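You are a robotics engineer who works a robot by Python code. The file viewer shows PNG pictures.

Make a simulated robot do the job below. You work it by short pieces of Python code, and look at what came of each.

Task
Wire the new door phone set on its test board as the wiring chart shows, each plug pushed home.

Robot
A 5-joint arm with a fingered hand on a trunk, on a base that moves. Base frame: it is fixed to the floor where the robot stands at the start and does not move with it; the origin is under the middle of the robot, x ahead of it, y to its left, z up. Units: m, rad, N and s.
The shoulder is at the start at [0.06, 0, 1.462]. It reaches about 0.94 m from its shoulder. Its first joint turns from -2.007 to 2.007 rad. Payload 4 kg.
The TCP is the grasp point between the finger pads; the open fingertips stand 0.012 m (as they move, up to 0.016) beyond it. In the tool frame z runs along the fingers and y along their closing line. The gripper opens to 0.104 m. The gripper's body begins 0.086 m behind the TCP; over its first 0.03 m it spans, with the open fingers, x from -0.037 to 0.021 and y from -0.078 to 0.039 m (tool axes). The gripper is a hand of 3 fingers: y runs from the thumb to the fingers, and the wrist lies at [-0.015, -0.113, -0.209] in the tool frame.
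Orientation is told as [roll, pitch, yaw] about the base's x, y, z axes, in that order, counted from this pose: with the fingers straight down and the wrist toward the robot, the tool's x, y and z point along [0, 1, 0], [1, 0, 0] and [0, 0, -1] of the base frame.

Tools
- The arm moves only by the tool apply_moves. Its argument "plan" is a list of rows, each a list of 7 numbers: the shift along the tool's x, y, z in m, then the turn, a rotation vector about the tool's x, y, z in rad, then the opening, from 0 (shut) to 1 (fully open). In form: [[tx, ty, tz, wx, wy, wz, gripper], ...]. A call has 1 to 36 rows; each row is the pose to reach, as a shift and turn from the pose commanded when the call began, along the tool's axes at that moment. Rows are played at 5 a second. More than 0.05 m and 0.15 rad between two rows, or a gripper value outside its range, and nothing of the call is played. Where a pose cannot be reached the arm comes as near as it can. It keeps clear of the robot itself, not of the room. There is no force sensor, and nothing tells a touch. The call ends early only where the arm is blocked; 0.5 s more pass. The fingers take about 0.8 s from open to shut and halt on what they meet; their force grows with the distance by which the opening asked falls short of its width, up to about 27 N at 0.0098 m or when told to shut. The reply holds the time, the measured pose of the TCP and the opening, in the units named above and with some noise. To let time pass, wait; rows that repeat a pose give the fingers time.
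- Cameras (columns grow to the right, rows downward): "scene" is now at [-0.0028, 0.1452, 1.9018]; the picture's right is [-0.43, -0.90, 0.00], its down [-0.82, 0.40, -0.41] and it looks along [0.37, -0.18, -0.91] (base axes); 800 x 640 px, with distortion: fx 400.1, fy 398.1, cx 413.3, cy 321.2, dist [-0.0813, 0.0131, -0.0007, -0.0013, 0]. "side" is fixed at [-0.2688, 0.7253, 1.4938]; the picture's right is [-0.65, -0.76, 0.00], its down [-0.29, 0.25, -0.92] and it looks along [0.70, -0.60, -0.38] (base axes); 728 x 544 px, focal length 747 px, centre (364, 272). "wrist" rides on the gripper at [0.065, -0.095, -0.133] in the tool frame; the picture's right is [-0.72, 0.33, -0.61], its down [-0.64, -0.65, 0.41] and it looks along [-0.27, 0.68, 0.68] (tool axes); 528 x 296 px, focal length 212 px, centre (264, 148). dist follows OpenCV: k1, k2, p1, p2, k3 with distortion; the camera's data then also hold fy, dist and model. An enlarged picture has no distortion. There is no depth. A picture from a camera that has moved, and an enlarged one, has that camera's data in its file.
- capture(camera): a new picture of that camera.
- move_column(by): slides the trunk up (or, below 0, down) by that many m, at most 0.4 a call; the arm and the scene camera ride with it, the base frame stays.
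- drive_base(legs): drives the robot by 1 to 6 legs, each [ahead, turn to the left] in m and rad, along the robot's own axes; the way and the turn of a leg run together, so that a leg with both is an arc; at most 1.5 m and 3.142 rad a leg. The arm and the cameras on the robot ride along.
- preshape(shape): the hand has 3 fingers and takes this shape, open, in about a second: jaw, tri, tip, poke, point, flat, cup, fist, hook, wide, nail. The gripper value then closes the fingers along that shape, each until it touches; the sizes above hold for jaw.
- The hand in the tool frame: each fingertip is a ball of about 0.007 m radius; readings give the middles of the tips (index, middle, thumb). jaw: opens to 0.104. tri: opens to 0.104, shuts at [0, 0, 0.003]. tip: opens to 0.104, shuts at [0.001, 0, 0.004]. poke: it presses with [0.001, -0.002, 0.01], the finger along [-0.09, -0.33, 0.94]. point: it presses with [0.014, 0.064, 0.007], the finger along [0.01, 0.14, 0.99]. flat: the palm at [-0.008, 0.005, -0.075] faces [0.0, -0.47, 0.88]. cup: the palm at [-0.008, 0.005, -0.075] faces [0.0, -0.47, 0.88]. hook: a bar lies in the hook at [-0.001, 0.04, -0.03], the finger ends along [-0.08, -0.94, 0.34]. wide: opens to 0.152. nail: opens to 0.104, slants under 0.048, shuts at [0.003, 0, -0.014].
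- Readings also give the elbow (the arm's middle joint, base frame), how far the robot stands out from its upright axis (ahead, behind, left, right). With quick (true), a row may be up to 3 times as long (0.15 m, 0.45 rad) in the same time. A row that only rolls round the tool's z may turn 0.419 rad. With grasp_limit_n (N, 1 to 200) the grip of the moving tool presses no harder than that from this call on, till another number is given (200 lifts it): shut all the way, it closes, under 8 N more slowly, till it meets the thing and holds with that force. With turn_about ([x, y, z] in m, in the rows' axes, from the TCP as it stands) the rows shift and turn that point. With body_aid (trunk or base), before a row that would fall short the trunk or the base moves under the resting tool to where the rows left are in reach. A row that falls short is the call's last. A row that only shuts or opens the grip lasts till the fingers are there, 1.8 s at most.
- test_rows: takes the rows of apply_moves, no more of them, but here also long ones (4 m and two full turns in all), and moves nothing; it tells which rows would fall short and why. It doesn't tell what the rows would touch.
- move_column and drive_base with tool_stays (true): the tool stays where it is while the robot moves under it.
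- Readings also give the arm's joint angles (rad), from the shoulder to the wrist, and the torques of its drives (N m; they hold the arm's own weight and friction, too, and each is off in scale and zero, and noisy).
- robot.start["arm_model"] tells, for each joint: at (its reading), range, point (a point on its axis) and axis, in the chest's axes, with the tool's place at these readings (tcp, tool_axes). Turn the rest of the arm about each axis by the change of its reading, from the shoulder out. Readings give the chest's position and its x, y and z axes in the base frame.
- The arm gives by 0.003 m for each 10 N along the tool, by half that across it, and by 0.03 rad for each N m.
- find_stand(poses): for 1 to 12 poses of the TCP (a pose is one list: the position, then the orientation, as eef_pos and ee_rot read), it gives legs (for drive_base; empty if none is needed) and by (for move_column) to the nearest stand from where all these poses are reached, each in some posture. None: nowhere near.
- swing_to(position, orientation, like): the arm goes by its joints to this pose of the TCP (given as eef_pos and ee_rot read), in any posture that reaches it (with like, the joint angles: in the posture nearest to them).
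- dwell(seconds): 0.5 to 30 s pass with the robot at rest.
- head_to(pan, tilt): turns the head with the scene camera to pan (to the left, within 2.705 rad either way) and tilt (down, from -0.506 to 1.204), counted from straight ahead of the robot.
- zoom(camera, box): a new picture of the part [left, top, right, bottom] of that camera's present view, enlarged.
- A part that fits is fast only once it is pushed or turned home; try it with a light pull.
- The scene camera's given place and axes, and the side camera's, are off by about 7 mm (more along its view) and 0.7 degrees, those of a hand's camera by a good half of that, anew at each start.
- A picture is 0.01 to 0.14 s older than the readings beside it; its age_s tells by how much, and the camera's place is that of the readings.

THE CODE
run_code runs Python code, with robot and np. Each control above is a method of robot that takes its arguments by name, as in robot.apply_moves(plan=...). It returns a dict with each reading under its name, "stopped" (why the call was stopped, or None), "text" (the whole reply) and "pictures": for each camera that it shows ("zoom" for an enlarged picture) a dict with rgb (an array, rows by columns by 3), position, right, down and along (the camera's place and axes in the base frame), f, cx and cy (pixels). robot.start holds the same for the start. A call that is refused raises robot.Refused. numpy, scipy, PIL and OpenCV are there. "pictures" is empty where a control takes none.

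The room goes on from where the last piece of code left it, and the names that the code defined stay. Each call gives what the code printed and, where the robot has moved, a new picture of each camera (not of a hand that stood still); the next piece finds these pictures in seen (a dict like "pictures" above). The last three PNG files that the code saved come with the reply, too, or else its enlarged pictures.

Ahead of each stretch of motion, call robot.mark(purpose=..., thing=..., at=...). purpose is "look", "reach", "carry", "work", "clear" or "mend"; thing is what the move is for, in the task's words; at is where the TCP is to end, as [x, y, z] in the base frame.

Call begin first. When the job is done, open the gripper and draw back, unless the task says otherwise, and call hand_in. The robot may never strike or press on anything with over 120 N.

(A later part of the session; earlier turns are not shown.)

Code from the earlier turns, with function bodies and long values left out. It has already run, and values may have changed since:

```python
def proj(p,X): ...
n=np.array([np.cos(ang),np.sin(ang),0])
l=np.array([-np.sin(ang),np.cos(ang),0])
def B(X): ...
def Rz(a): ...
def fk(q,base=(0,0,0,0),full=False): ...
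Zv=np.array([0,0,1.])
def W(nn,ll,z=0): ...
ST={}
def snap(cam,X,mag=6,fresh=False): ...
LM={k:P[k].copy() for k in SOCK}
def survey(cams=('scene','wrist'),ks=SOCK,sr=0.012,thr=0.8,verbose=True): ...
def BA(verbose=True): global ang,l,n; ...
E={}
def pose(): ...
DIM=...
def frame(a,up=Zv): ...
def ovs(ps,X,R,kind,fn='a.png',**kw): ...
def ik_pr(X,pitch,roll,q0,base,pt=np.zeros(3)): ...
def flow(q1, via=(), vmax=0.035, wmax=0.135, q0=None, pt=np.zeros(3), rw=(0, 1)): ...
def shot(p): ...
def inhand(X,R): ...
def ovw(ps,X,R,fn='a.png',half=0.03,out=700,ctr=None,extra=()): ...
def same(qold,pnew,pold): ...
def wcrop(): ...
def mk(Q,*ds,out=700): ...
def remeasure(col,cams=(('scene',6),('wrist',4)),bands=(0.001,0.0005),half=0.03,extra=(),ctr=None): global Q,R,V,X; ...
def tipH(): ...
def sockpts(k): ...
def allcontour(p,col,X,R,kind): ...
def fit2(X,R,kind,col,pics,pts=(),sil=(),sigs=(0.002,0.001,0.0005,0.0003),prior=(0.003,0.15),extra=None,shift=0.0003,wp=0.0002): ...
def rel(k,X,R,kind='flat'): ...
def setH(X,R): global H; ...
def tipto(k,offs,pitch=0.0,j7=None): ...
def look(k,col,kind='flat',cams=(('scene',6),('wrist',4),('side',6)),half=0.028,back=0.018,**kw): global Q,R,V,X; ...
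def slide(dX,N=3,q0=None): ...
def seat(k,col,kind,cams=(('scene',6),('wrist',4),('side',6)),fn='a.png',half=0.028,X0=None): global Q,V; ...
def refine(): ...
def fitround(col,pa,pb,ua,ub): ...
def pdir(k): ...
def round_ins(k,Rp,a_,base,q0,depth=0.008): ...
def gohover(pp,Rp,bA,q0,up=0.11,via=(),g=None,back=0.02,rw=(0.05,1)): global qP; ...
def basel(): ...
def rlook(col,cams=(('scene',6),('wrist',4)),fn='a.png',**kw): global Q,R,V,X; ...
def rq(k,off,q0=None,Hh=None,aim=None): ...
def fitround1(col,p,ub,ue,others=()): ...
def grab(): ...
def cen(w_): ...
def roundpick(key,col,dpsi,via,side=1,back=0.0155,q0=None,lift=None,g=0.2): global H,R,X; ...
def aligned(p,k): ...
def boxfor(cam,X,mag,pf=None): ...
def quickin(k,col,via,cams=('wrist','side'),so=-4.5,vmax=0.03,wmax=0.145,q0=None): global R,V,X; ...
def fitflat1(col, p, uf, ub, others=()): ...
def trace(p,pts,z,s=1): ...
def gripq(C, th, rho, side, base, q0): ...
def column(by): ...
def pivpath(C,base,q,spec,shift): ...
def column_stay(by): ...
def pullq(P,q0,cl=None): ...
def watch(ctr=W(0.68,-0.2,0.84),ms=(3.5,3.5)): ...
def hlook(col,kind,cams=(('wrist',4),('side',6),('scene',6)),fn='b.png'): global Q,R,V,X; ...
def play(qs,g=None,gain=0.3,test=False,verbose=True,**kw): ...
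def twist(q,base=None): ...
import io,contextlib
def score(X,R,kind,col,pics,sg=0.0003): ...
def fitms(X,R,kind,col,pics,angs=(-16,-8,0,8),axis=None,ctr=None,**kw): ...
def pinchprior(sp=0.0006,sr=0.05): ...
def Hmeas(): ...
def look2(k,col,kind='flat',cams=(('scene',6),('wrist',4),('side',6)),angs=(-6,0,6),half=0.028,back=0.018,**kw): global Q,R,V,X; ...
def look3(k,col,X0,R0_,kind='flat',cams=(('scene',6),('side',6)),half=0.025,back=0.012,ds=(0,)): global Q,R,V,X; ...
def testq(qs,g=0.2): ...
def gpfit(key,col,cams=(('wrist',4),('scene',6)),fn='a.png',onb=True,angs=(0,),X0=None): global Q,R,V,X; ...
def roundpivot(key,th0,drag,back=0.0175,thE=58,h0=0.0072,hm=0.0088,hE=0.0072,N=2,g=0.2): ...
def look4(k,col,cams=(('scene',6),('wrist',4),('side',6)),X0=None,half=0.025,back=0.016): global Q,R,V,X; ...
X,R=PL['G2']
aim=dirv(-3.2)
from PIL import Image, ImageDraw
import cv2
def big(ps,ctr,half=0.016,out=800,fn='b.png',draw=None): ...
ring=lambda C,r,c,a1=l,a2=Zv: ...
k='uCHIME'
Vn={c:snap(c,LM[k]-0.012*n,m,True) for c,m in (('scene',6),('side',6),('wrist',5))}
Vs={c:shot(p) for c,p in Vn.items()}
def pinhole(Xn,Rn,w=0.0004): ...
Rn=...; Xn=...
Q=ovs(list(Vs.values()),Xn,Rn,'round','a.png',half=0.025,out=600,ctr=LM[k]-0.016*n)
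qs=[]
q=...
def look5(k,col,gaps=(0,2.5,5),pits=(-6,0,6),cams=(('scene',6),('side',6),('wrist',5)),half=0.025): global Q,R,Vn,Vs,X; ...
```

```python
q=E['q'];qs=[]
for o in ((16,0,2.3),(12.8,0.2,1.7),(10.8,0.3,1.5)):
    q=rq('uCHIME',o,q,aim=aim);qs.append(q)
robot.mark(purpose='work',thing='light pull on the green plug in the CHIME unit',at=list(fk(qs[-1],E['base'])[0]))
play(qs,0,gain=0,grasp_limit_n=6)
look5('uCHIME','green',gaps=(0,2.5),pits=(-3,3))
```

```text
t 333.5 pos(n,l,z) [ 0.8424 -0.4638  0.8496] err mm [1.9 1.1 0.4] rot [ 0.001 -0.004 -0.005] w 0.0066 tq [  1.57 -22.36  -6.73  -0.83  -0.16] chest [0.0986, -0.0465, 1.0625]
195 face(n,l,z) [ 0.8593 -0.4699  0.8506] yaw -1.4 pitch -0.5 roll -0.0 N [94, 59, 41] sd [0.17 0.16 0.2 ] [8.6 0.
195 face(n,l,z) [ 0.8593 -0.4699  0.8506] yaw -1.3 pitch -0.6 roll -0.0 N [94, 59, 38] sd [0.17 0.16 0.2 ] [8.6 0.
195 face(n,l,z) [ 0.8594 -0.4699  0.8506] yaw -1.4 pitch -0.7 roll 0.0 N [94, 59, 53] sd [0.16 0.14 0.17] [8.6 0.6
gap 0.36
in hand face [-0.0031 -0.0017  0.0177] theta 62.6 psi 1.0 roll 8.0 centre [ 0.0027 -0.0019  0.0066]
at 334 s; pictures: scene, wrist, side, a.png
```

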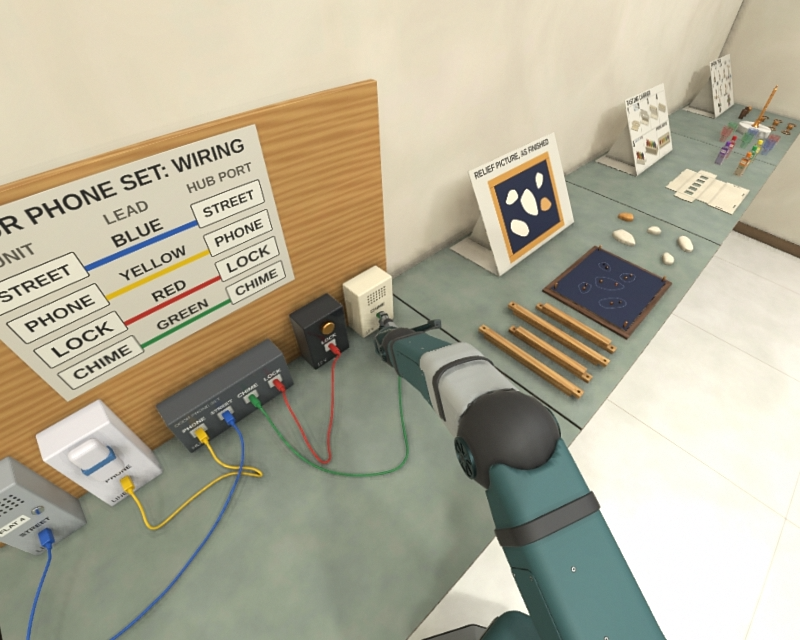

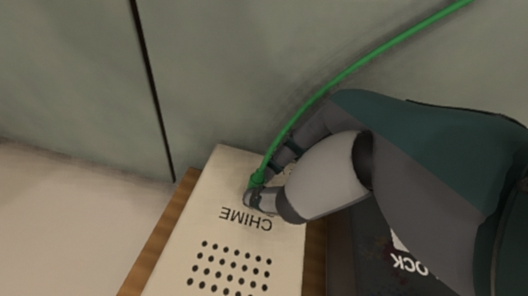

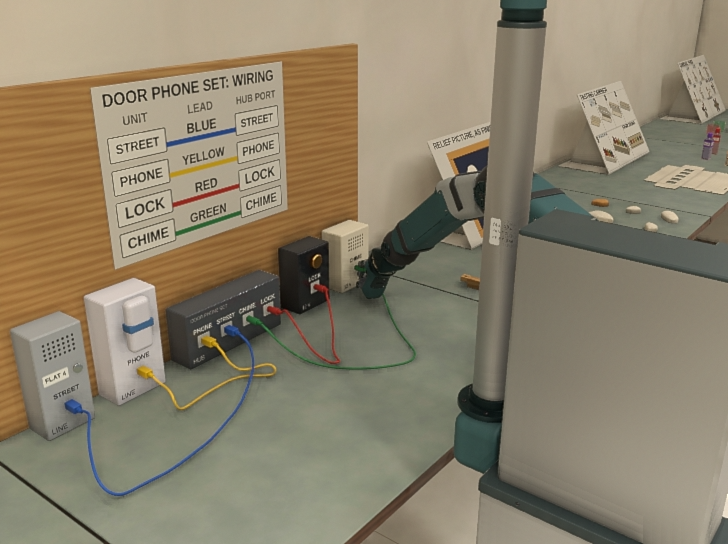

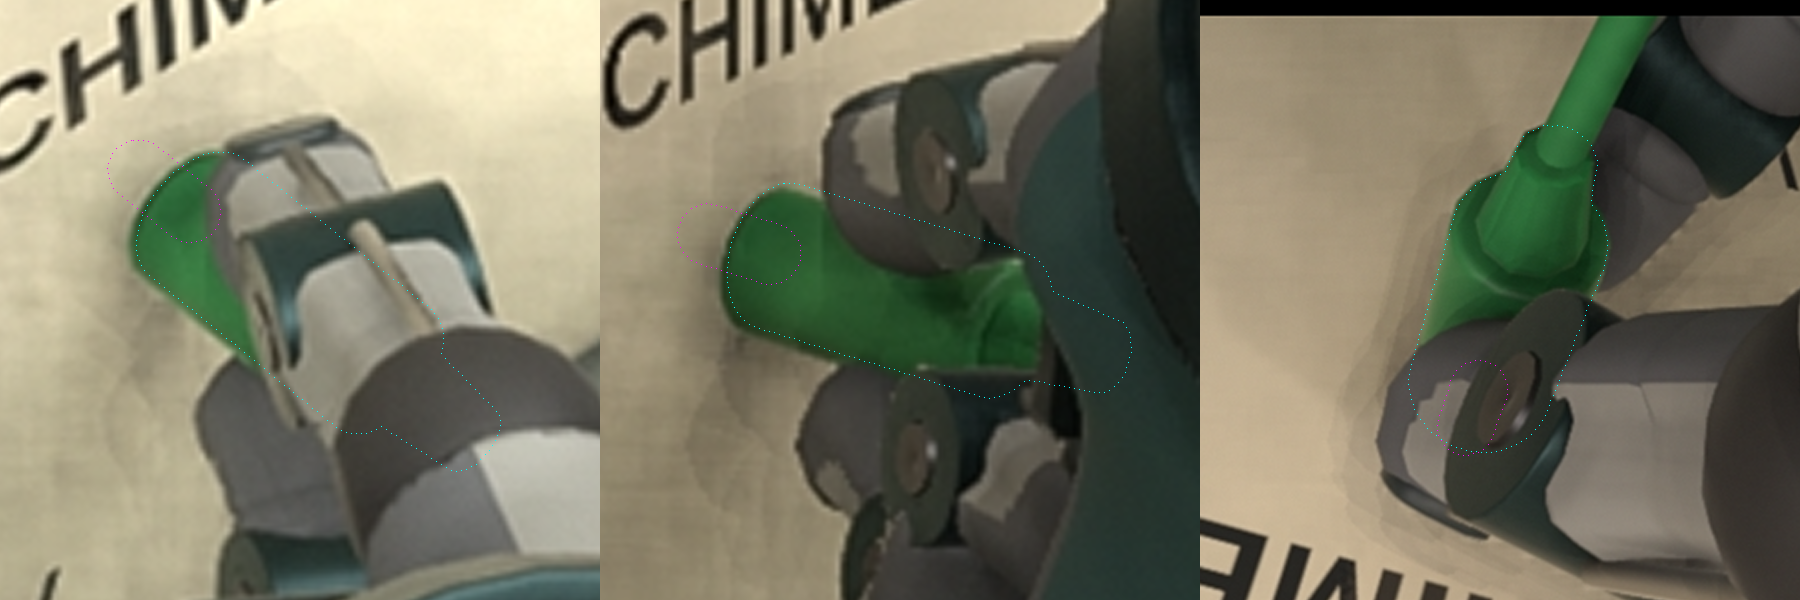

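```python
survey(('scene',),sr=0.005,verbose=False);BA(False)
lst=[('uSTREET','blue','flat'),('uPHONE','yellow','flat'),('hPHONE','yellow','flat'),('hSTREET','blue','flat'),('hCHIME','green','round'),('hLOCK','red','round'),('uLOCK','red','round')]
tiles=[]
for kk,col,kind in lst:
    try:
        seat(kk,col,kind,cams=(('scene',6),('side',6)),fn='t.png')
        im=Image.open('t.png').convert('RGB');tiles.append(np.array(im.resize((800,400)) if im.size[0]>700 else im.resize((400,400))))
    except Exception as e: print(kk,'err',repr(e))
tiles=[t if t.shape[1]==800 else np.hstack([t,np.zeros_like(t)]) for t in tiles]
while len(tiles)<8: tiles.append(np.zeros_like(tiles[0]))
Image.fromarray(np.vstack([np.hstack(tiles[0:2]),np.hstack(tiles[2:4])])).save('s1.png')
Image.fromarray(np.vstack([np.hstack(tiles[4:6]),np.hstack(tiles[6:8])])).save('s2.png')
```

```text
face(n,l,z) [0.8589 0.2555 0.8503] yaw 0.1 pitch 0.7 roll -2.8 N [103, 111] sd [0.1  0.09 0.14] [0.9 0.5 0.3] rms 0.33
uSTREET gap mm 0.8 l 0.31 z 0.53
face(n,l,z) [0.8592 0.1205 0.8501] yaw 0.2 pitch -0.4 roll 4.1 N [121, 131] sd [0.1  0.08 0.13] [0.7 0.4 0.3] rms 0.26
uPHONE gap mm 0.52 l 0.39 z 0.33
face(n,l,z) [ 0.8589 -0.0207  0.8502] yaw -0.1 pitch 0.0 roll -0.3 N [128, 132] sd [0.11 0.08 0.14] [0.6 0.4 0.3] rms 0.26
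hPHONE gap mm 0.76 l 0.2 z 0.36
face(n,l,z) [ 0.8588 -0.076   0.8507] yaw 0.5 pitch 0.6 roll 2.9 N [122, 128] sd [0.11 0.09 0.13] [0.6 0.4 0.3] rms 0.43
hSTREET gap mm 0.9 l 0.97 z 0.9
face(n,l,z) [ 0.8597 -0.1328  0.8503] yaw 1.2 pitch 1.5 roll -0.0 N [163, 107] sd [0.13 0.09 0.18] [8.6 0.5 0.3] rms 0.24
hCHIME gap mm 0.05 l 0.31 z 0.45
face(n,l,z) [ 0.8588 -0.1885  0.8508] yaw -0.0 pitch -2.1 roll 0.0 N [163, 120] sd [0.12 0.09 0.14] [8.6 0.4 0.3] rms 0.29
hLOCK gap mm 0.9 l 0.66 z 0.96
face(n,l,z) [ 0.8586 -0.3292  0.8509] yaw -1.3 pitch -1.2 roll -0.0 N [99, 80] sd [0.16 0.14 0.2 ] [8.6 0.6 0.5] rms 0.56
uLOCK gap mm 1.1 l 1.04 z 1.08
at 334 s; pictures: t.png, s1.png, s2.png
```

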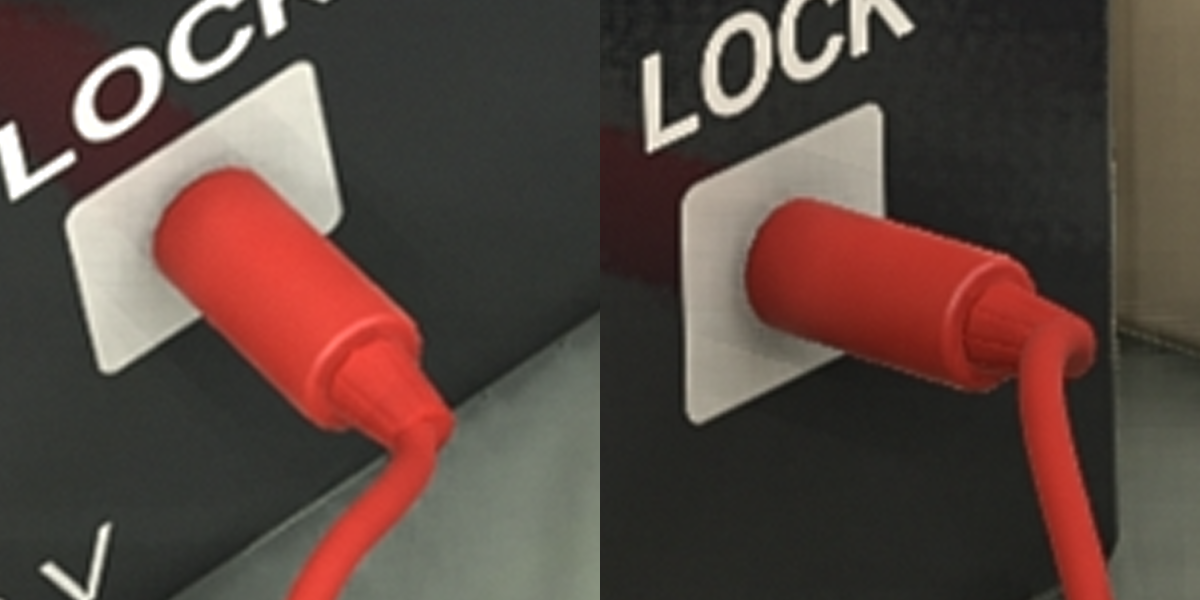

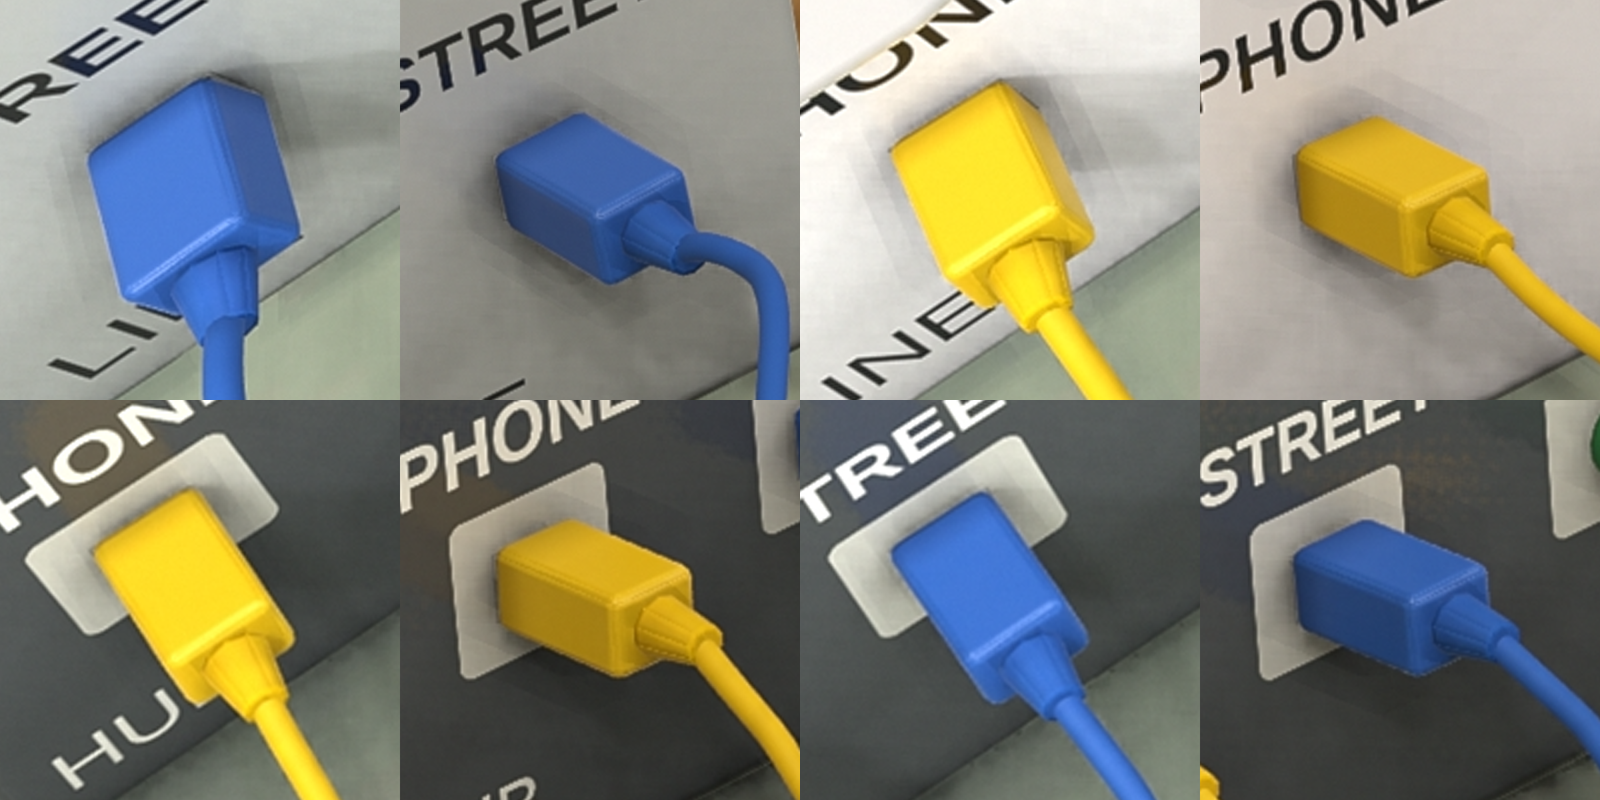

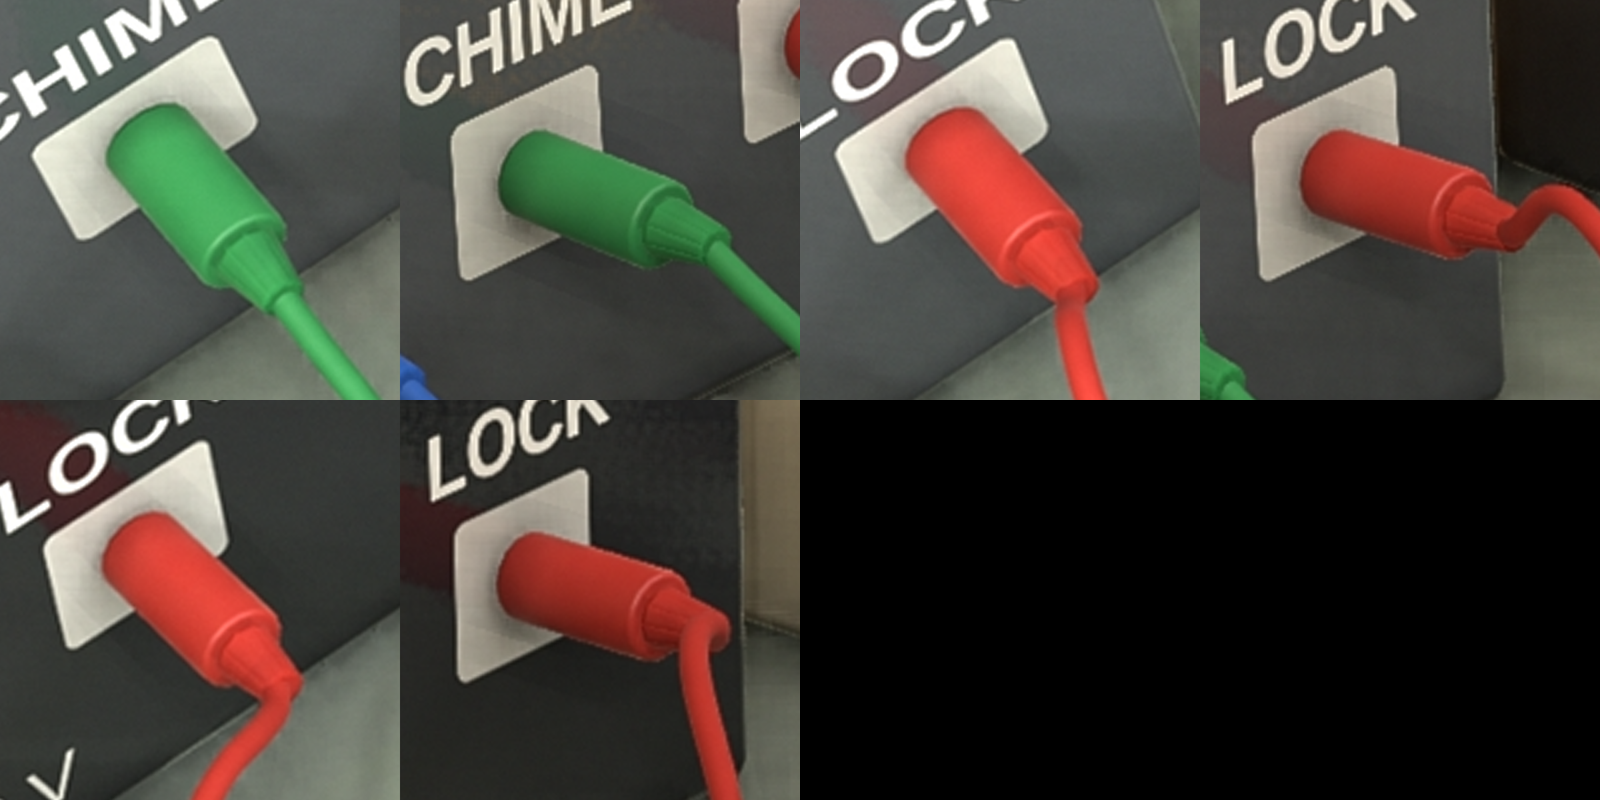

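```python
tiles=[]
for kk,col in (('hCHIME','green'),('hLOCK','red'),('uLOCK','red')):
    ps={c:snap(c,LM[kk]-0.015*n,6,True) for c in('scene','side')};Vv=[shot(p) for p in ps.values()]
    ex=lambda Xn,Rn:np.array([(Xn-LM[kk])@l-0.0003,(Xn-LM[kk])[2]-0.0004])/0.00002
    Xn,Rn=fit2(LM[kk].copy(),frame(n),'round',col,Vv,sigs=(0.001,0.0005,0.0003),extra=ex);print(kk,'gap',round((LM[kk]-Xn)@n*1e3,2))
    dr=ring(LM[kk],DIM['R'],(0,255,255))+ring(LM[kk]-DIM['L']*n,DIM['R'],(0,255,255))+ring(LM[kk]-(DIM['L']+DIM['rl'])*n,DIM['r1'],(255,255,0))
    big(list(ps.values()),LM[kk]-0.016*n,half=0.024,out=600,fn='t.png',draw=dr);tiles.append(np.array(Image.open('t.png')))
Image.fromarray(np.vstack(tiles)).save('t.png')
```

```text
face(n,l,z) [ 0.8597 -0.1328  0.8502] yaw 1.2 pitch 1.3 roll -0.0 N [163, 107] sd [0.09 0.03 0.02] [8.6 0.2 0.2] rms 0.23
hCHIME gap 0.03
face(n,l,z) [ 0.8591 -0.1888  0.8502] yaw -0.8 pitch -3.3 roll -0.0 N [159, 121] sd [0.09 0.03 0.02] [8.6 0.2 0.2] rms 0.36
hLOCK gap 0.62
face(n,l,z) [ 0.8591 -0.3299  0.8502] yaw -2.9 pitch -2.5 roll -0.1 N [95, 82] sd [0.11 0.03 0.02] [8.6 0.3 0.3] rms 0.61
uLOCK gap 0.62
at 334 s; pictures: t.png
```

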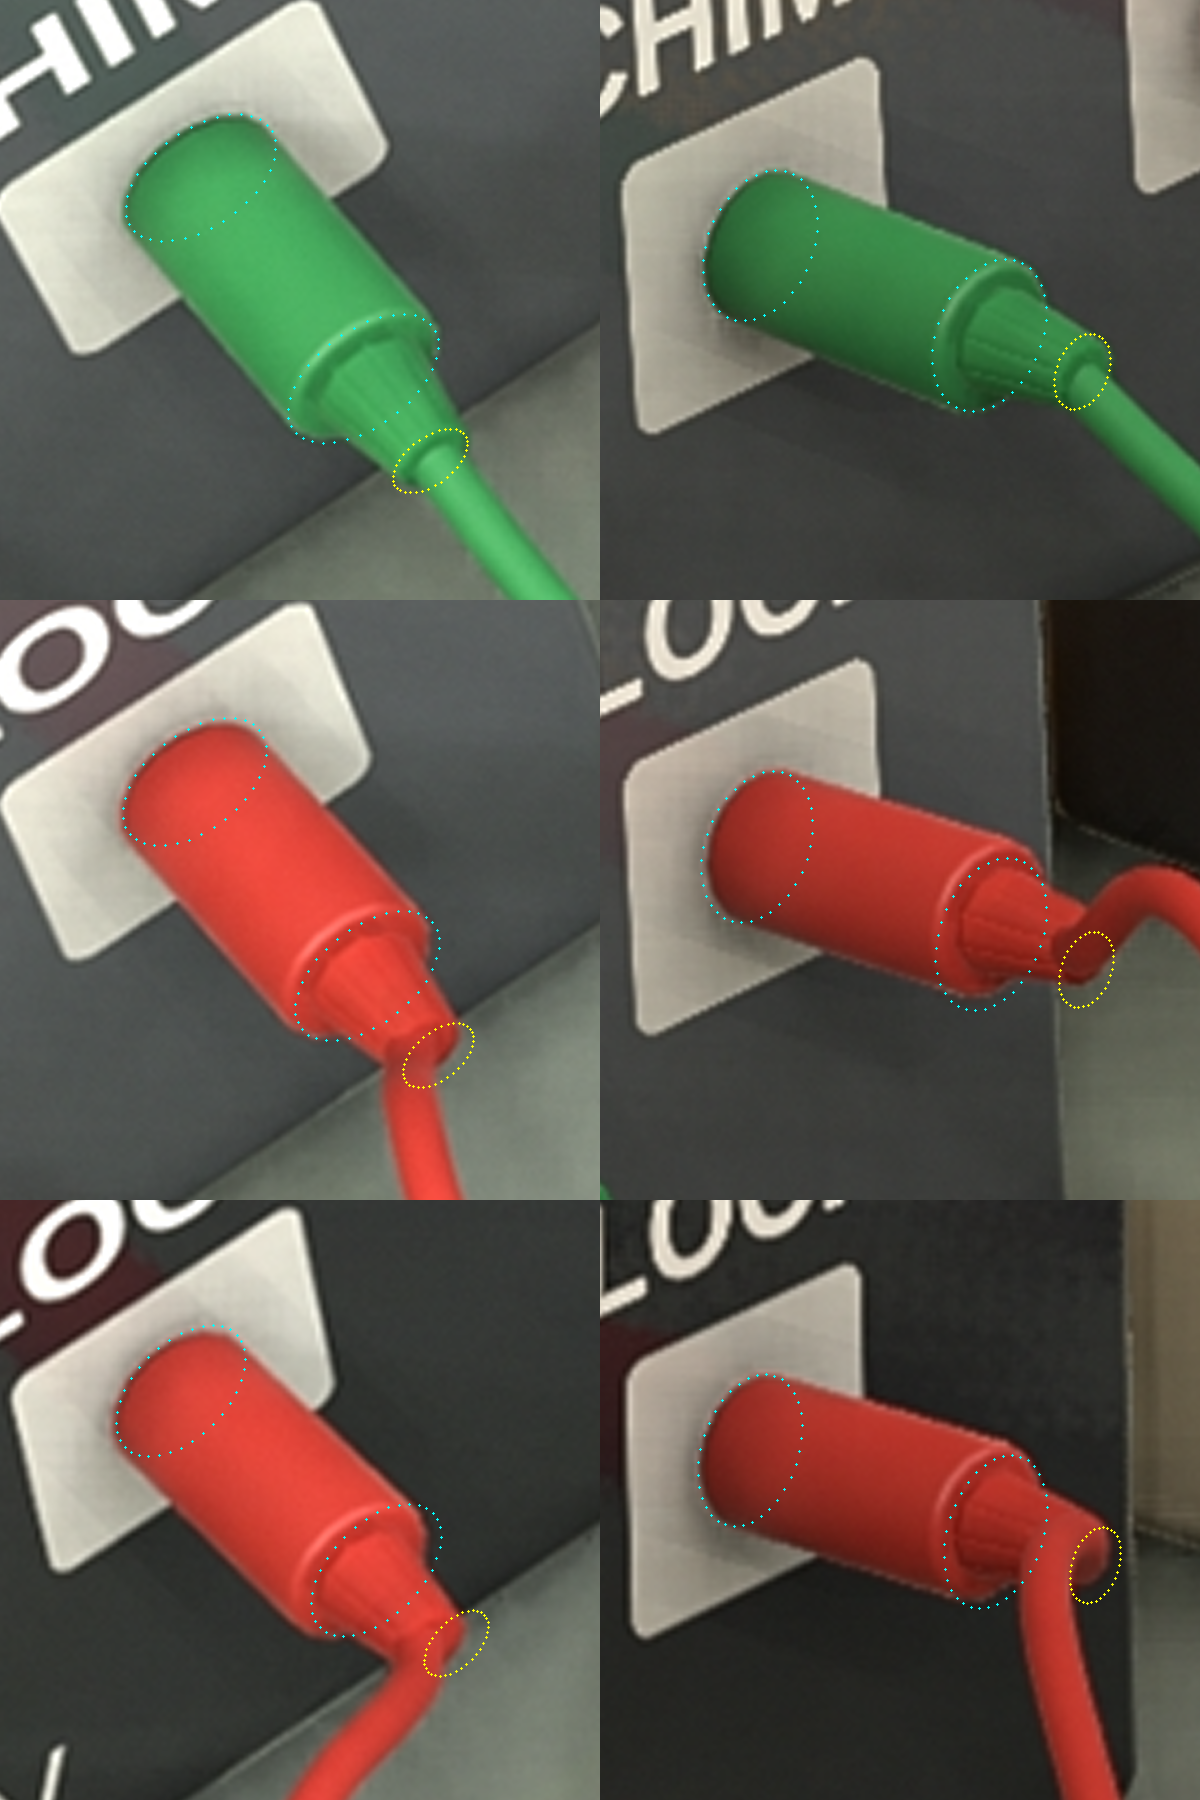

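```python
Bm=np.c_[n,l,Zv].T
p_,R_=pose();print(B(p_));print((Bm@R_).round(2));print('wrist',B(p_+R_@np.array([-0.015,-0.113,-0.209])),'cam',B(p_+R_@np.array([0.065,-0.095,-0.133])))
print({k_:v for k_,v in ST['r'].items() if k_ not in('pictures','text')})
s1=slide(W(-0.02,0.011,0.008),2)
p1=fk(s1[-1],E['base'])[0]
q2,e=ik_pr(p1+W(-0.15,0.07,0.14),s1[-1][1:4].sum(),s1[-1][4],s1[-1],E['base']);print(e,q2)
f2=flow(q2,via=[p1+W(-0.05,0.03,0.03)],q0=s1[-1])
for q in s1+f2: print(B(fk(q,E['base'])[0]),q)
print(play([E['q']]+s1+f2,[0.21]*3+list(np.clip(np.linspace(0.25,1.2,len(f2)),0,1)),test=True))
```

```text
[ 0.841 -0.465  0.849]
[[-0.48  0.01  0.88]
 [-0.87  0.14 -0.48]
 [-0.12 -0.99 -0.06]]
wrist [ 0.664 -0.368  0.976] cam [ 0.692 -0.471  0.943]
{'stopped': None, 't': 333.5, 'eef_pos': [0.9164, -0.2916, 0.8496], 'ee_rot': [-1.149, 1.431, 1.683], 'width': 0.0066, 'shape': 'tip', 'fingertips': [[0.0016, 0.0099, 0.0037], [-0.0093, -0.0024, -0.0582], [0.0021, -0.0119, 0.0034]], 'joint angles': [-1.173, 1.148, 0.0, 1.096, 0.0, 0.023, -2.972], 'joint torques': [1.57, -22.36, 0.56, -6.73, -0.01, -0.83, -0.16], 'elbow': [0.4278, -0.17, 1.1684], "joints allow a turn about the tool's z of": [0.0, 0.0], 'trunk travel left (down, up)': [-0.576, 0.414], 'robot x, y, heading': [0.0982, -0.0443, -1.374], 'stands out': [0.418, 0.286, 0.769, 0.326], 'chest position': [0.0986, -0.0465, 1.0625], 'chest axes': [[0.1953, -0.9807, 0.0], [0.9807, 0.1953, -0.0003], [0.0003, 0.0001, 1.0]], 'head pan, tilt': [0.801, 0.799]}
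4.5965099370675067e-10 [-1.1859  0.4102  1.987  -0.1263 -2.9776]
[ 0.831 -0.459  0.853] [-1.1736  1.1069  1.1697 -0.0057 -2.9776]
[ 0.821 -0.454  0.857] [-1.1751  1.0663  1.2409 -0.0363 -2.9776]
[ 0.812 -0.449  0.863] [-1.1767  1.0293  1.2997 -0.058  -2.9776]
[ 0.792 -0.438  0.878] [-1.1799  0.9403  1.4307 -0.1    -2.9776]
[ 0.772 -0.428  0.895] [-1.1821  0.855   1.5446 -0.1287 -2.9776]
[ 0.752 -0.419  0.913] [-1.1836  0.7718  1.6459 -0.1468 -2.9776]
[ 0.733 -0.41   0.931] [-1.1847  0.6897  1.7371 -0.1558 -2.9776]
[ 0.715 -0.402  0.95 ] [-1.1854  0.6079  1.8195 -0.1564 -2.9776]
[ 0.696 -0.394  0.97 ] [-1.1858  0.5259  1.8943 -0.1492 -2.9776]
[ 0.678 -0.387  0.989] [-1.1859  0.4434  1.9618 -0.1343 -2.9776]
[ 0.671 -0.384  0.997] [-1.1859  0.4102  1.987  -0.1263 -2.9776]
every row is in reach
fingertips at the last pose, as now bent (base frame): [[0.736, -0.246, 0.987], [0.679, -0.221, 1.004], [0.735, -0.25, 1.009]]
at 334 s; pictures: scene, wrist, side
```

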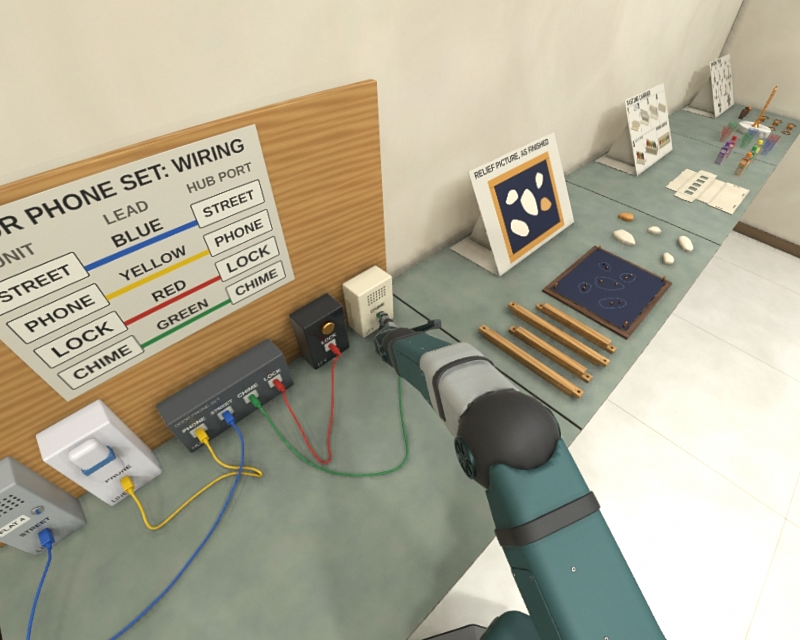

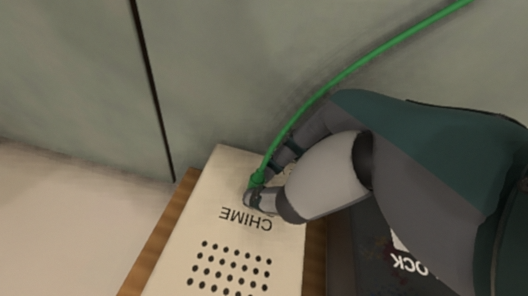

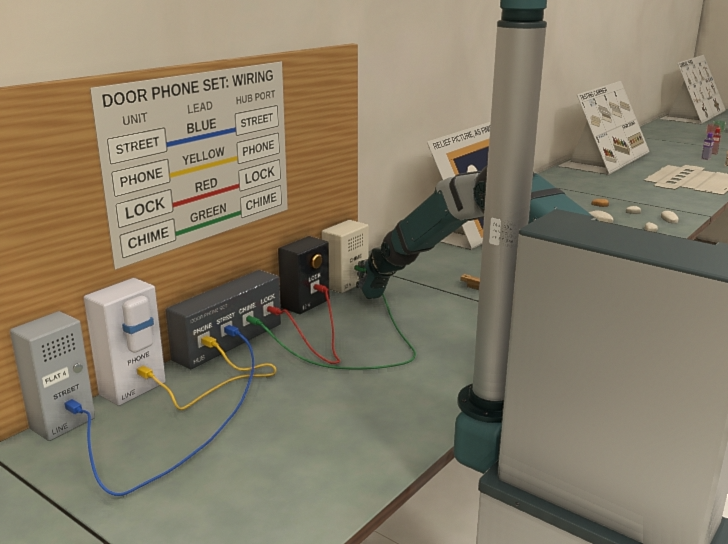

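```python
f2=flow(q2,via=[p1+W(-0.04,0.035,0.025)],q0=s1[-1])
gs=[0.21]*3+list(np.clip(np.interp(np.arange(len(f2)),[1,len(f2)-2],[0.21,1.0]),0,1))
robot.mark(purpose='clear',thing='green plug in the CHIME unit',at=list(fk(q2,E['base'])[0]))
play([E['q']]+s1+f2,gs,gain=0)
survey(('scene',),sr=0.005,verbose=False);BA(False)
seat('uCHIME','green','round',cams=(('scene',6),('side',6),('wrist',6)))
```

```text
t 337.2 pos(n,l,z) [ 0.6717 -0.3822  0.9976] err mm [1.2 1.7 0.4] rot [ 0.    -0.003 -0.003] w 0.0928 tq [  0.1  -13.52  -5.29  -0.74  -0.19] chest [0.0985, -0.0465, 1.0625]
face(n,l,z) [ 0.8605 -0.4709  0.8488] yaw -2.1 pitch -0.9 roll -0.0 N [101, 95, 64] sd [0.14 0.11 0.13] [8.6 0.4 0.4] rms 0.25
uCHIME gap mm -0.82 l -0.76 z -0.94
at 344 s; pictures: scene, wrist, side, a.png
```

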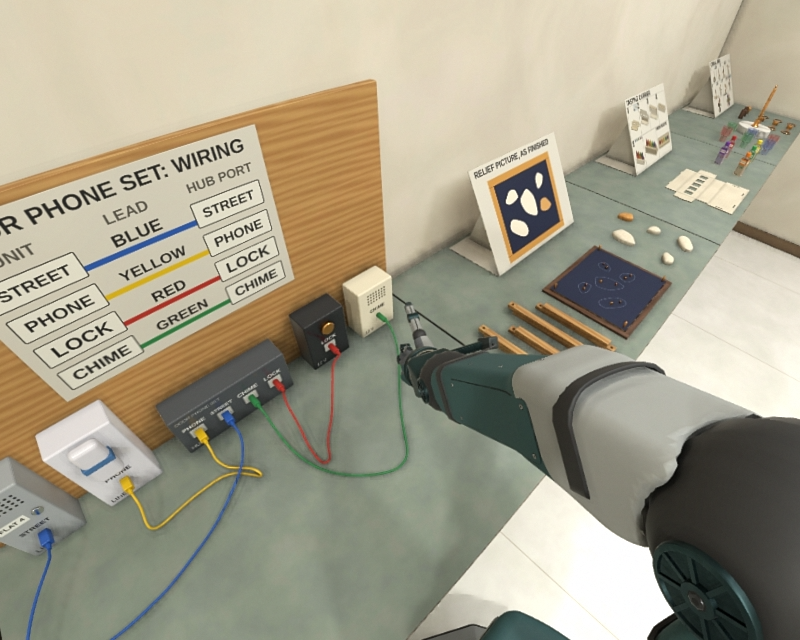

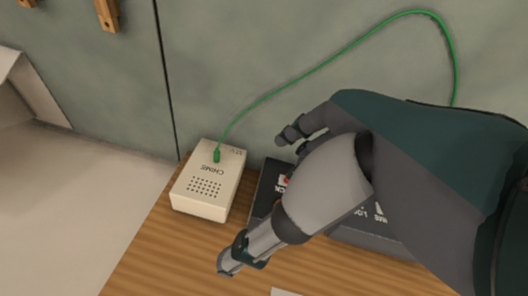

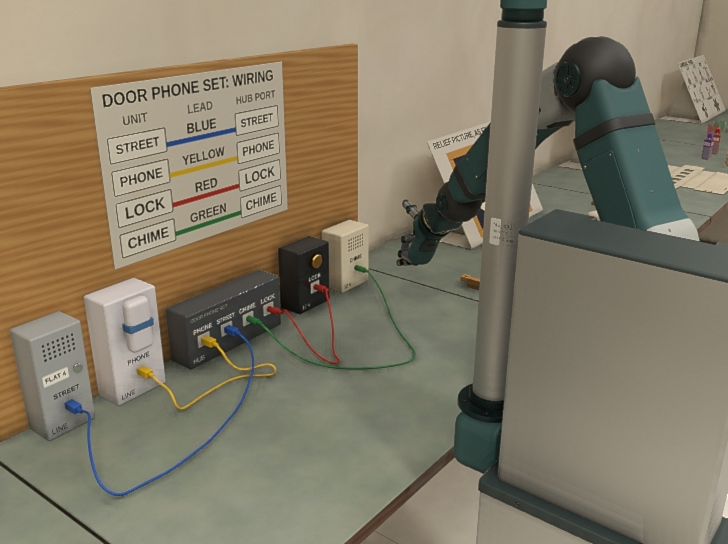

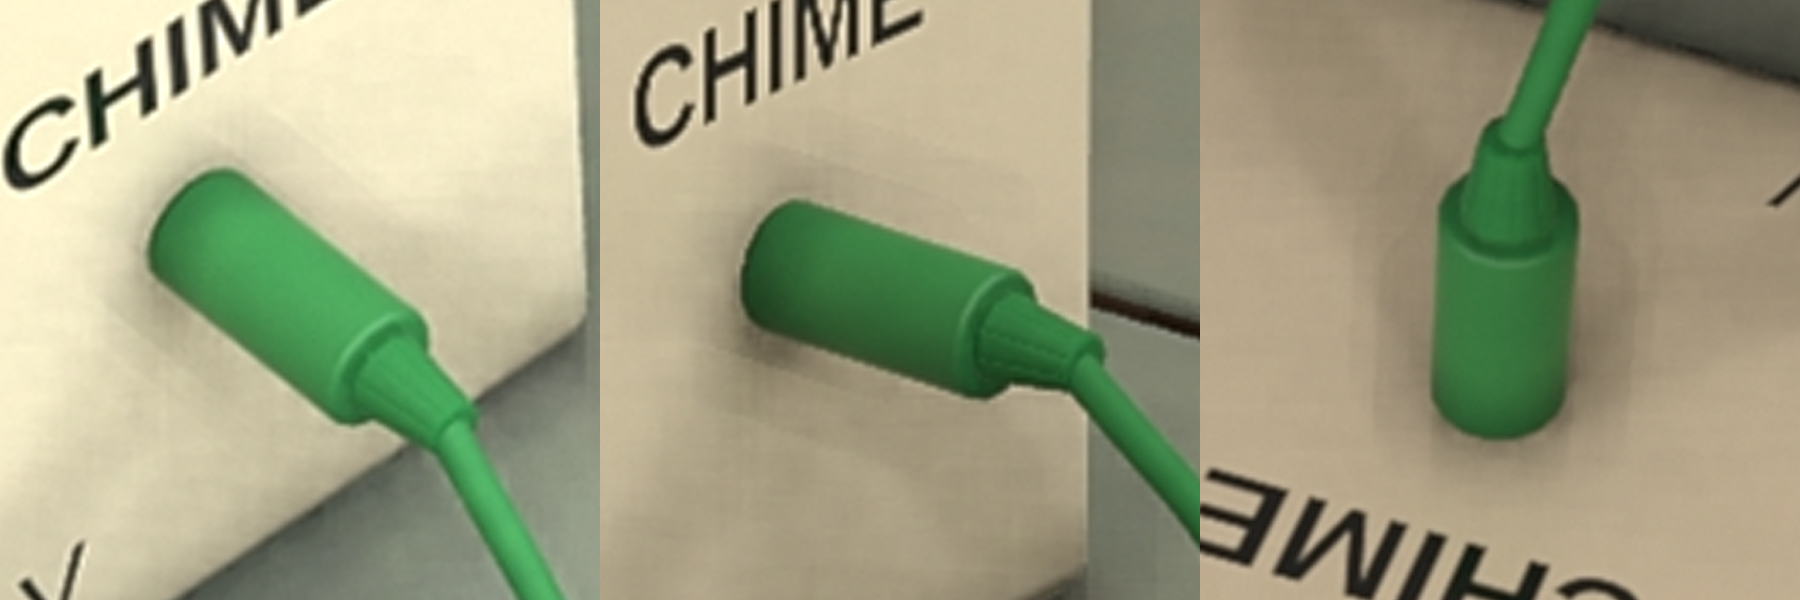

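```python
for kk,col,kind in lst+[('uCHIME','green','round')]:
    with contextlib.redirect_stdout(io.StringIO()) as b: seat(kk,col,kind,cams=(('scene',6),('side',6)),fn='t.png')
    print(col,b.getvalue().strip().split('\n')[-1])
z=robot.zoom(camera='side',box=[0,50,440,510])['pictures']['zoom'];Image.fromarray(z['rgb']).save('t.png')
z=robot.zoom(camera='side',box=[160,205,400,385])['pictures']['zoom'];Image.fromarray(z['rgb']).save('u.png')
```

```text
blue uSTREET gap mm 0.8 l 0.28 z 0.49
yellow uPHONE gap mm 0.53 l 0.36 z 0.31
yellow hPHONE gap mm 0.75 l 0.19 z 0.36
blue hSTREET gap mm 0.92 l 0.94 z 0.86
green hCHIME gap mm 0.14 l 0.35 z 0.44
red hLOCK gap mm 0.86 l 0.55 z 0.84
red uLOCK gap mm 1.02 l 1.0 z 1.11
green uCHIME gap mm -0.69 l -0.73 z -0.9
at 378 s; pictures: t.png, u.png
```

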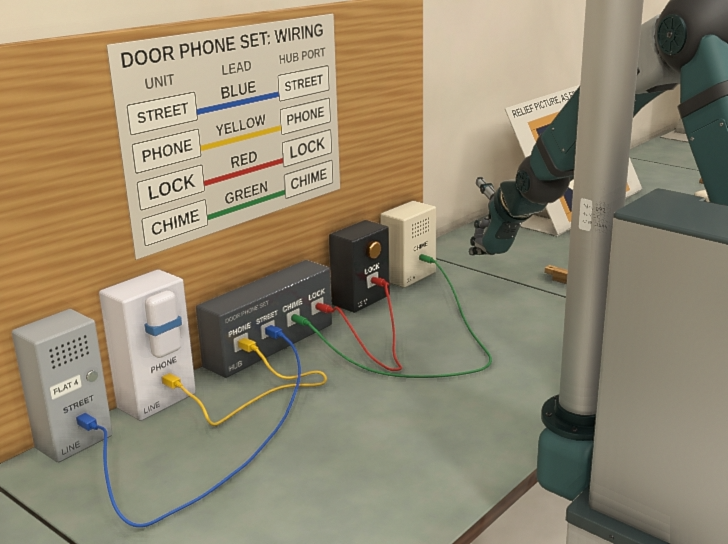

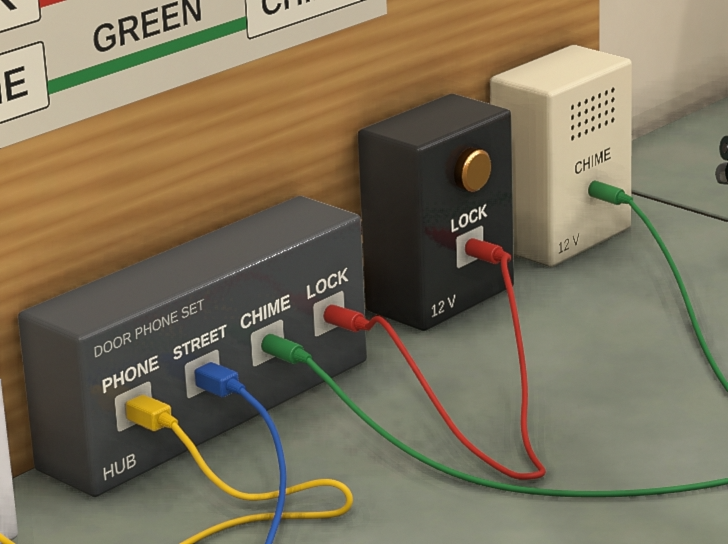

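Request:
hand_in()

```text
Handed in.
```

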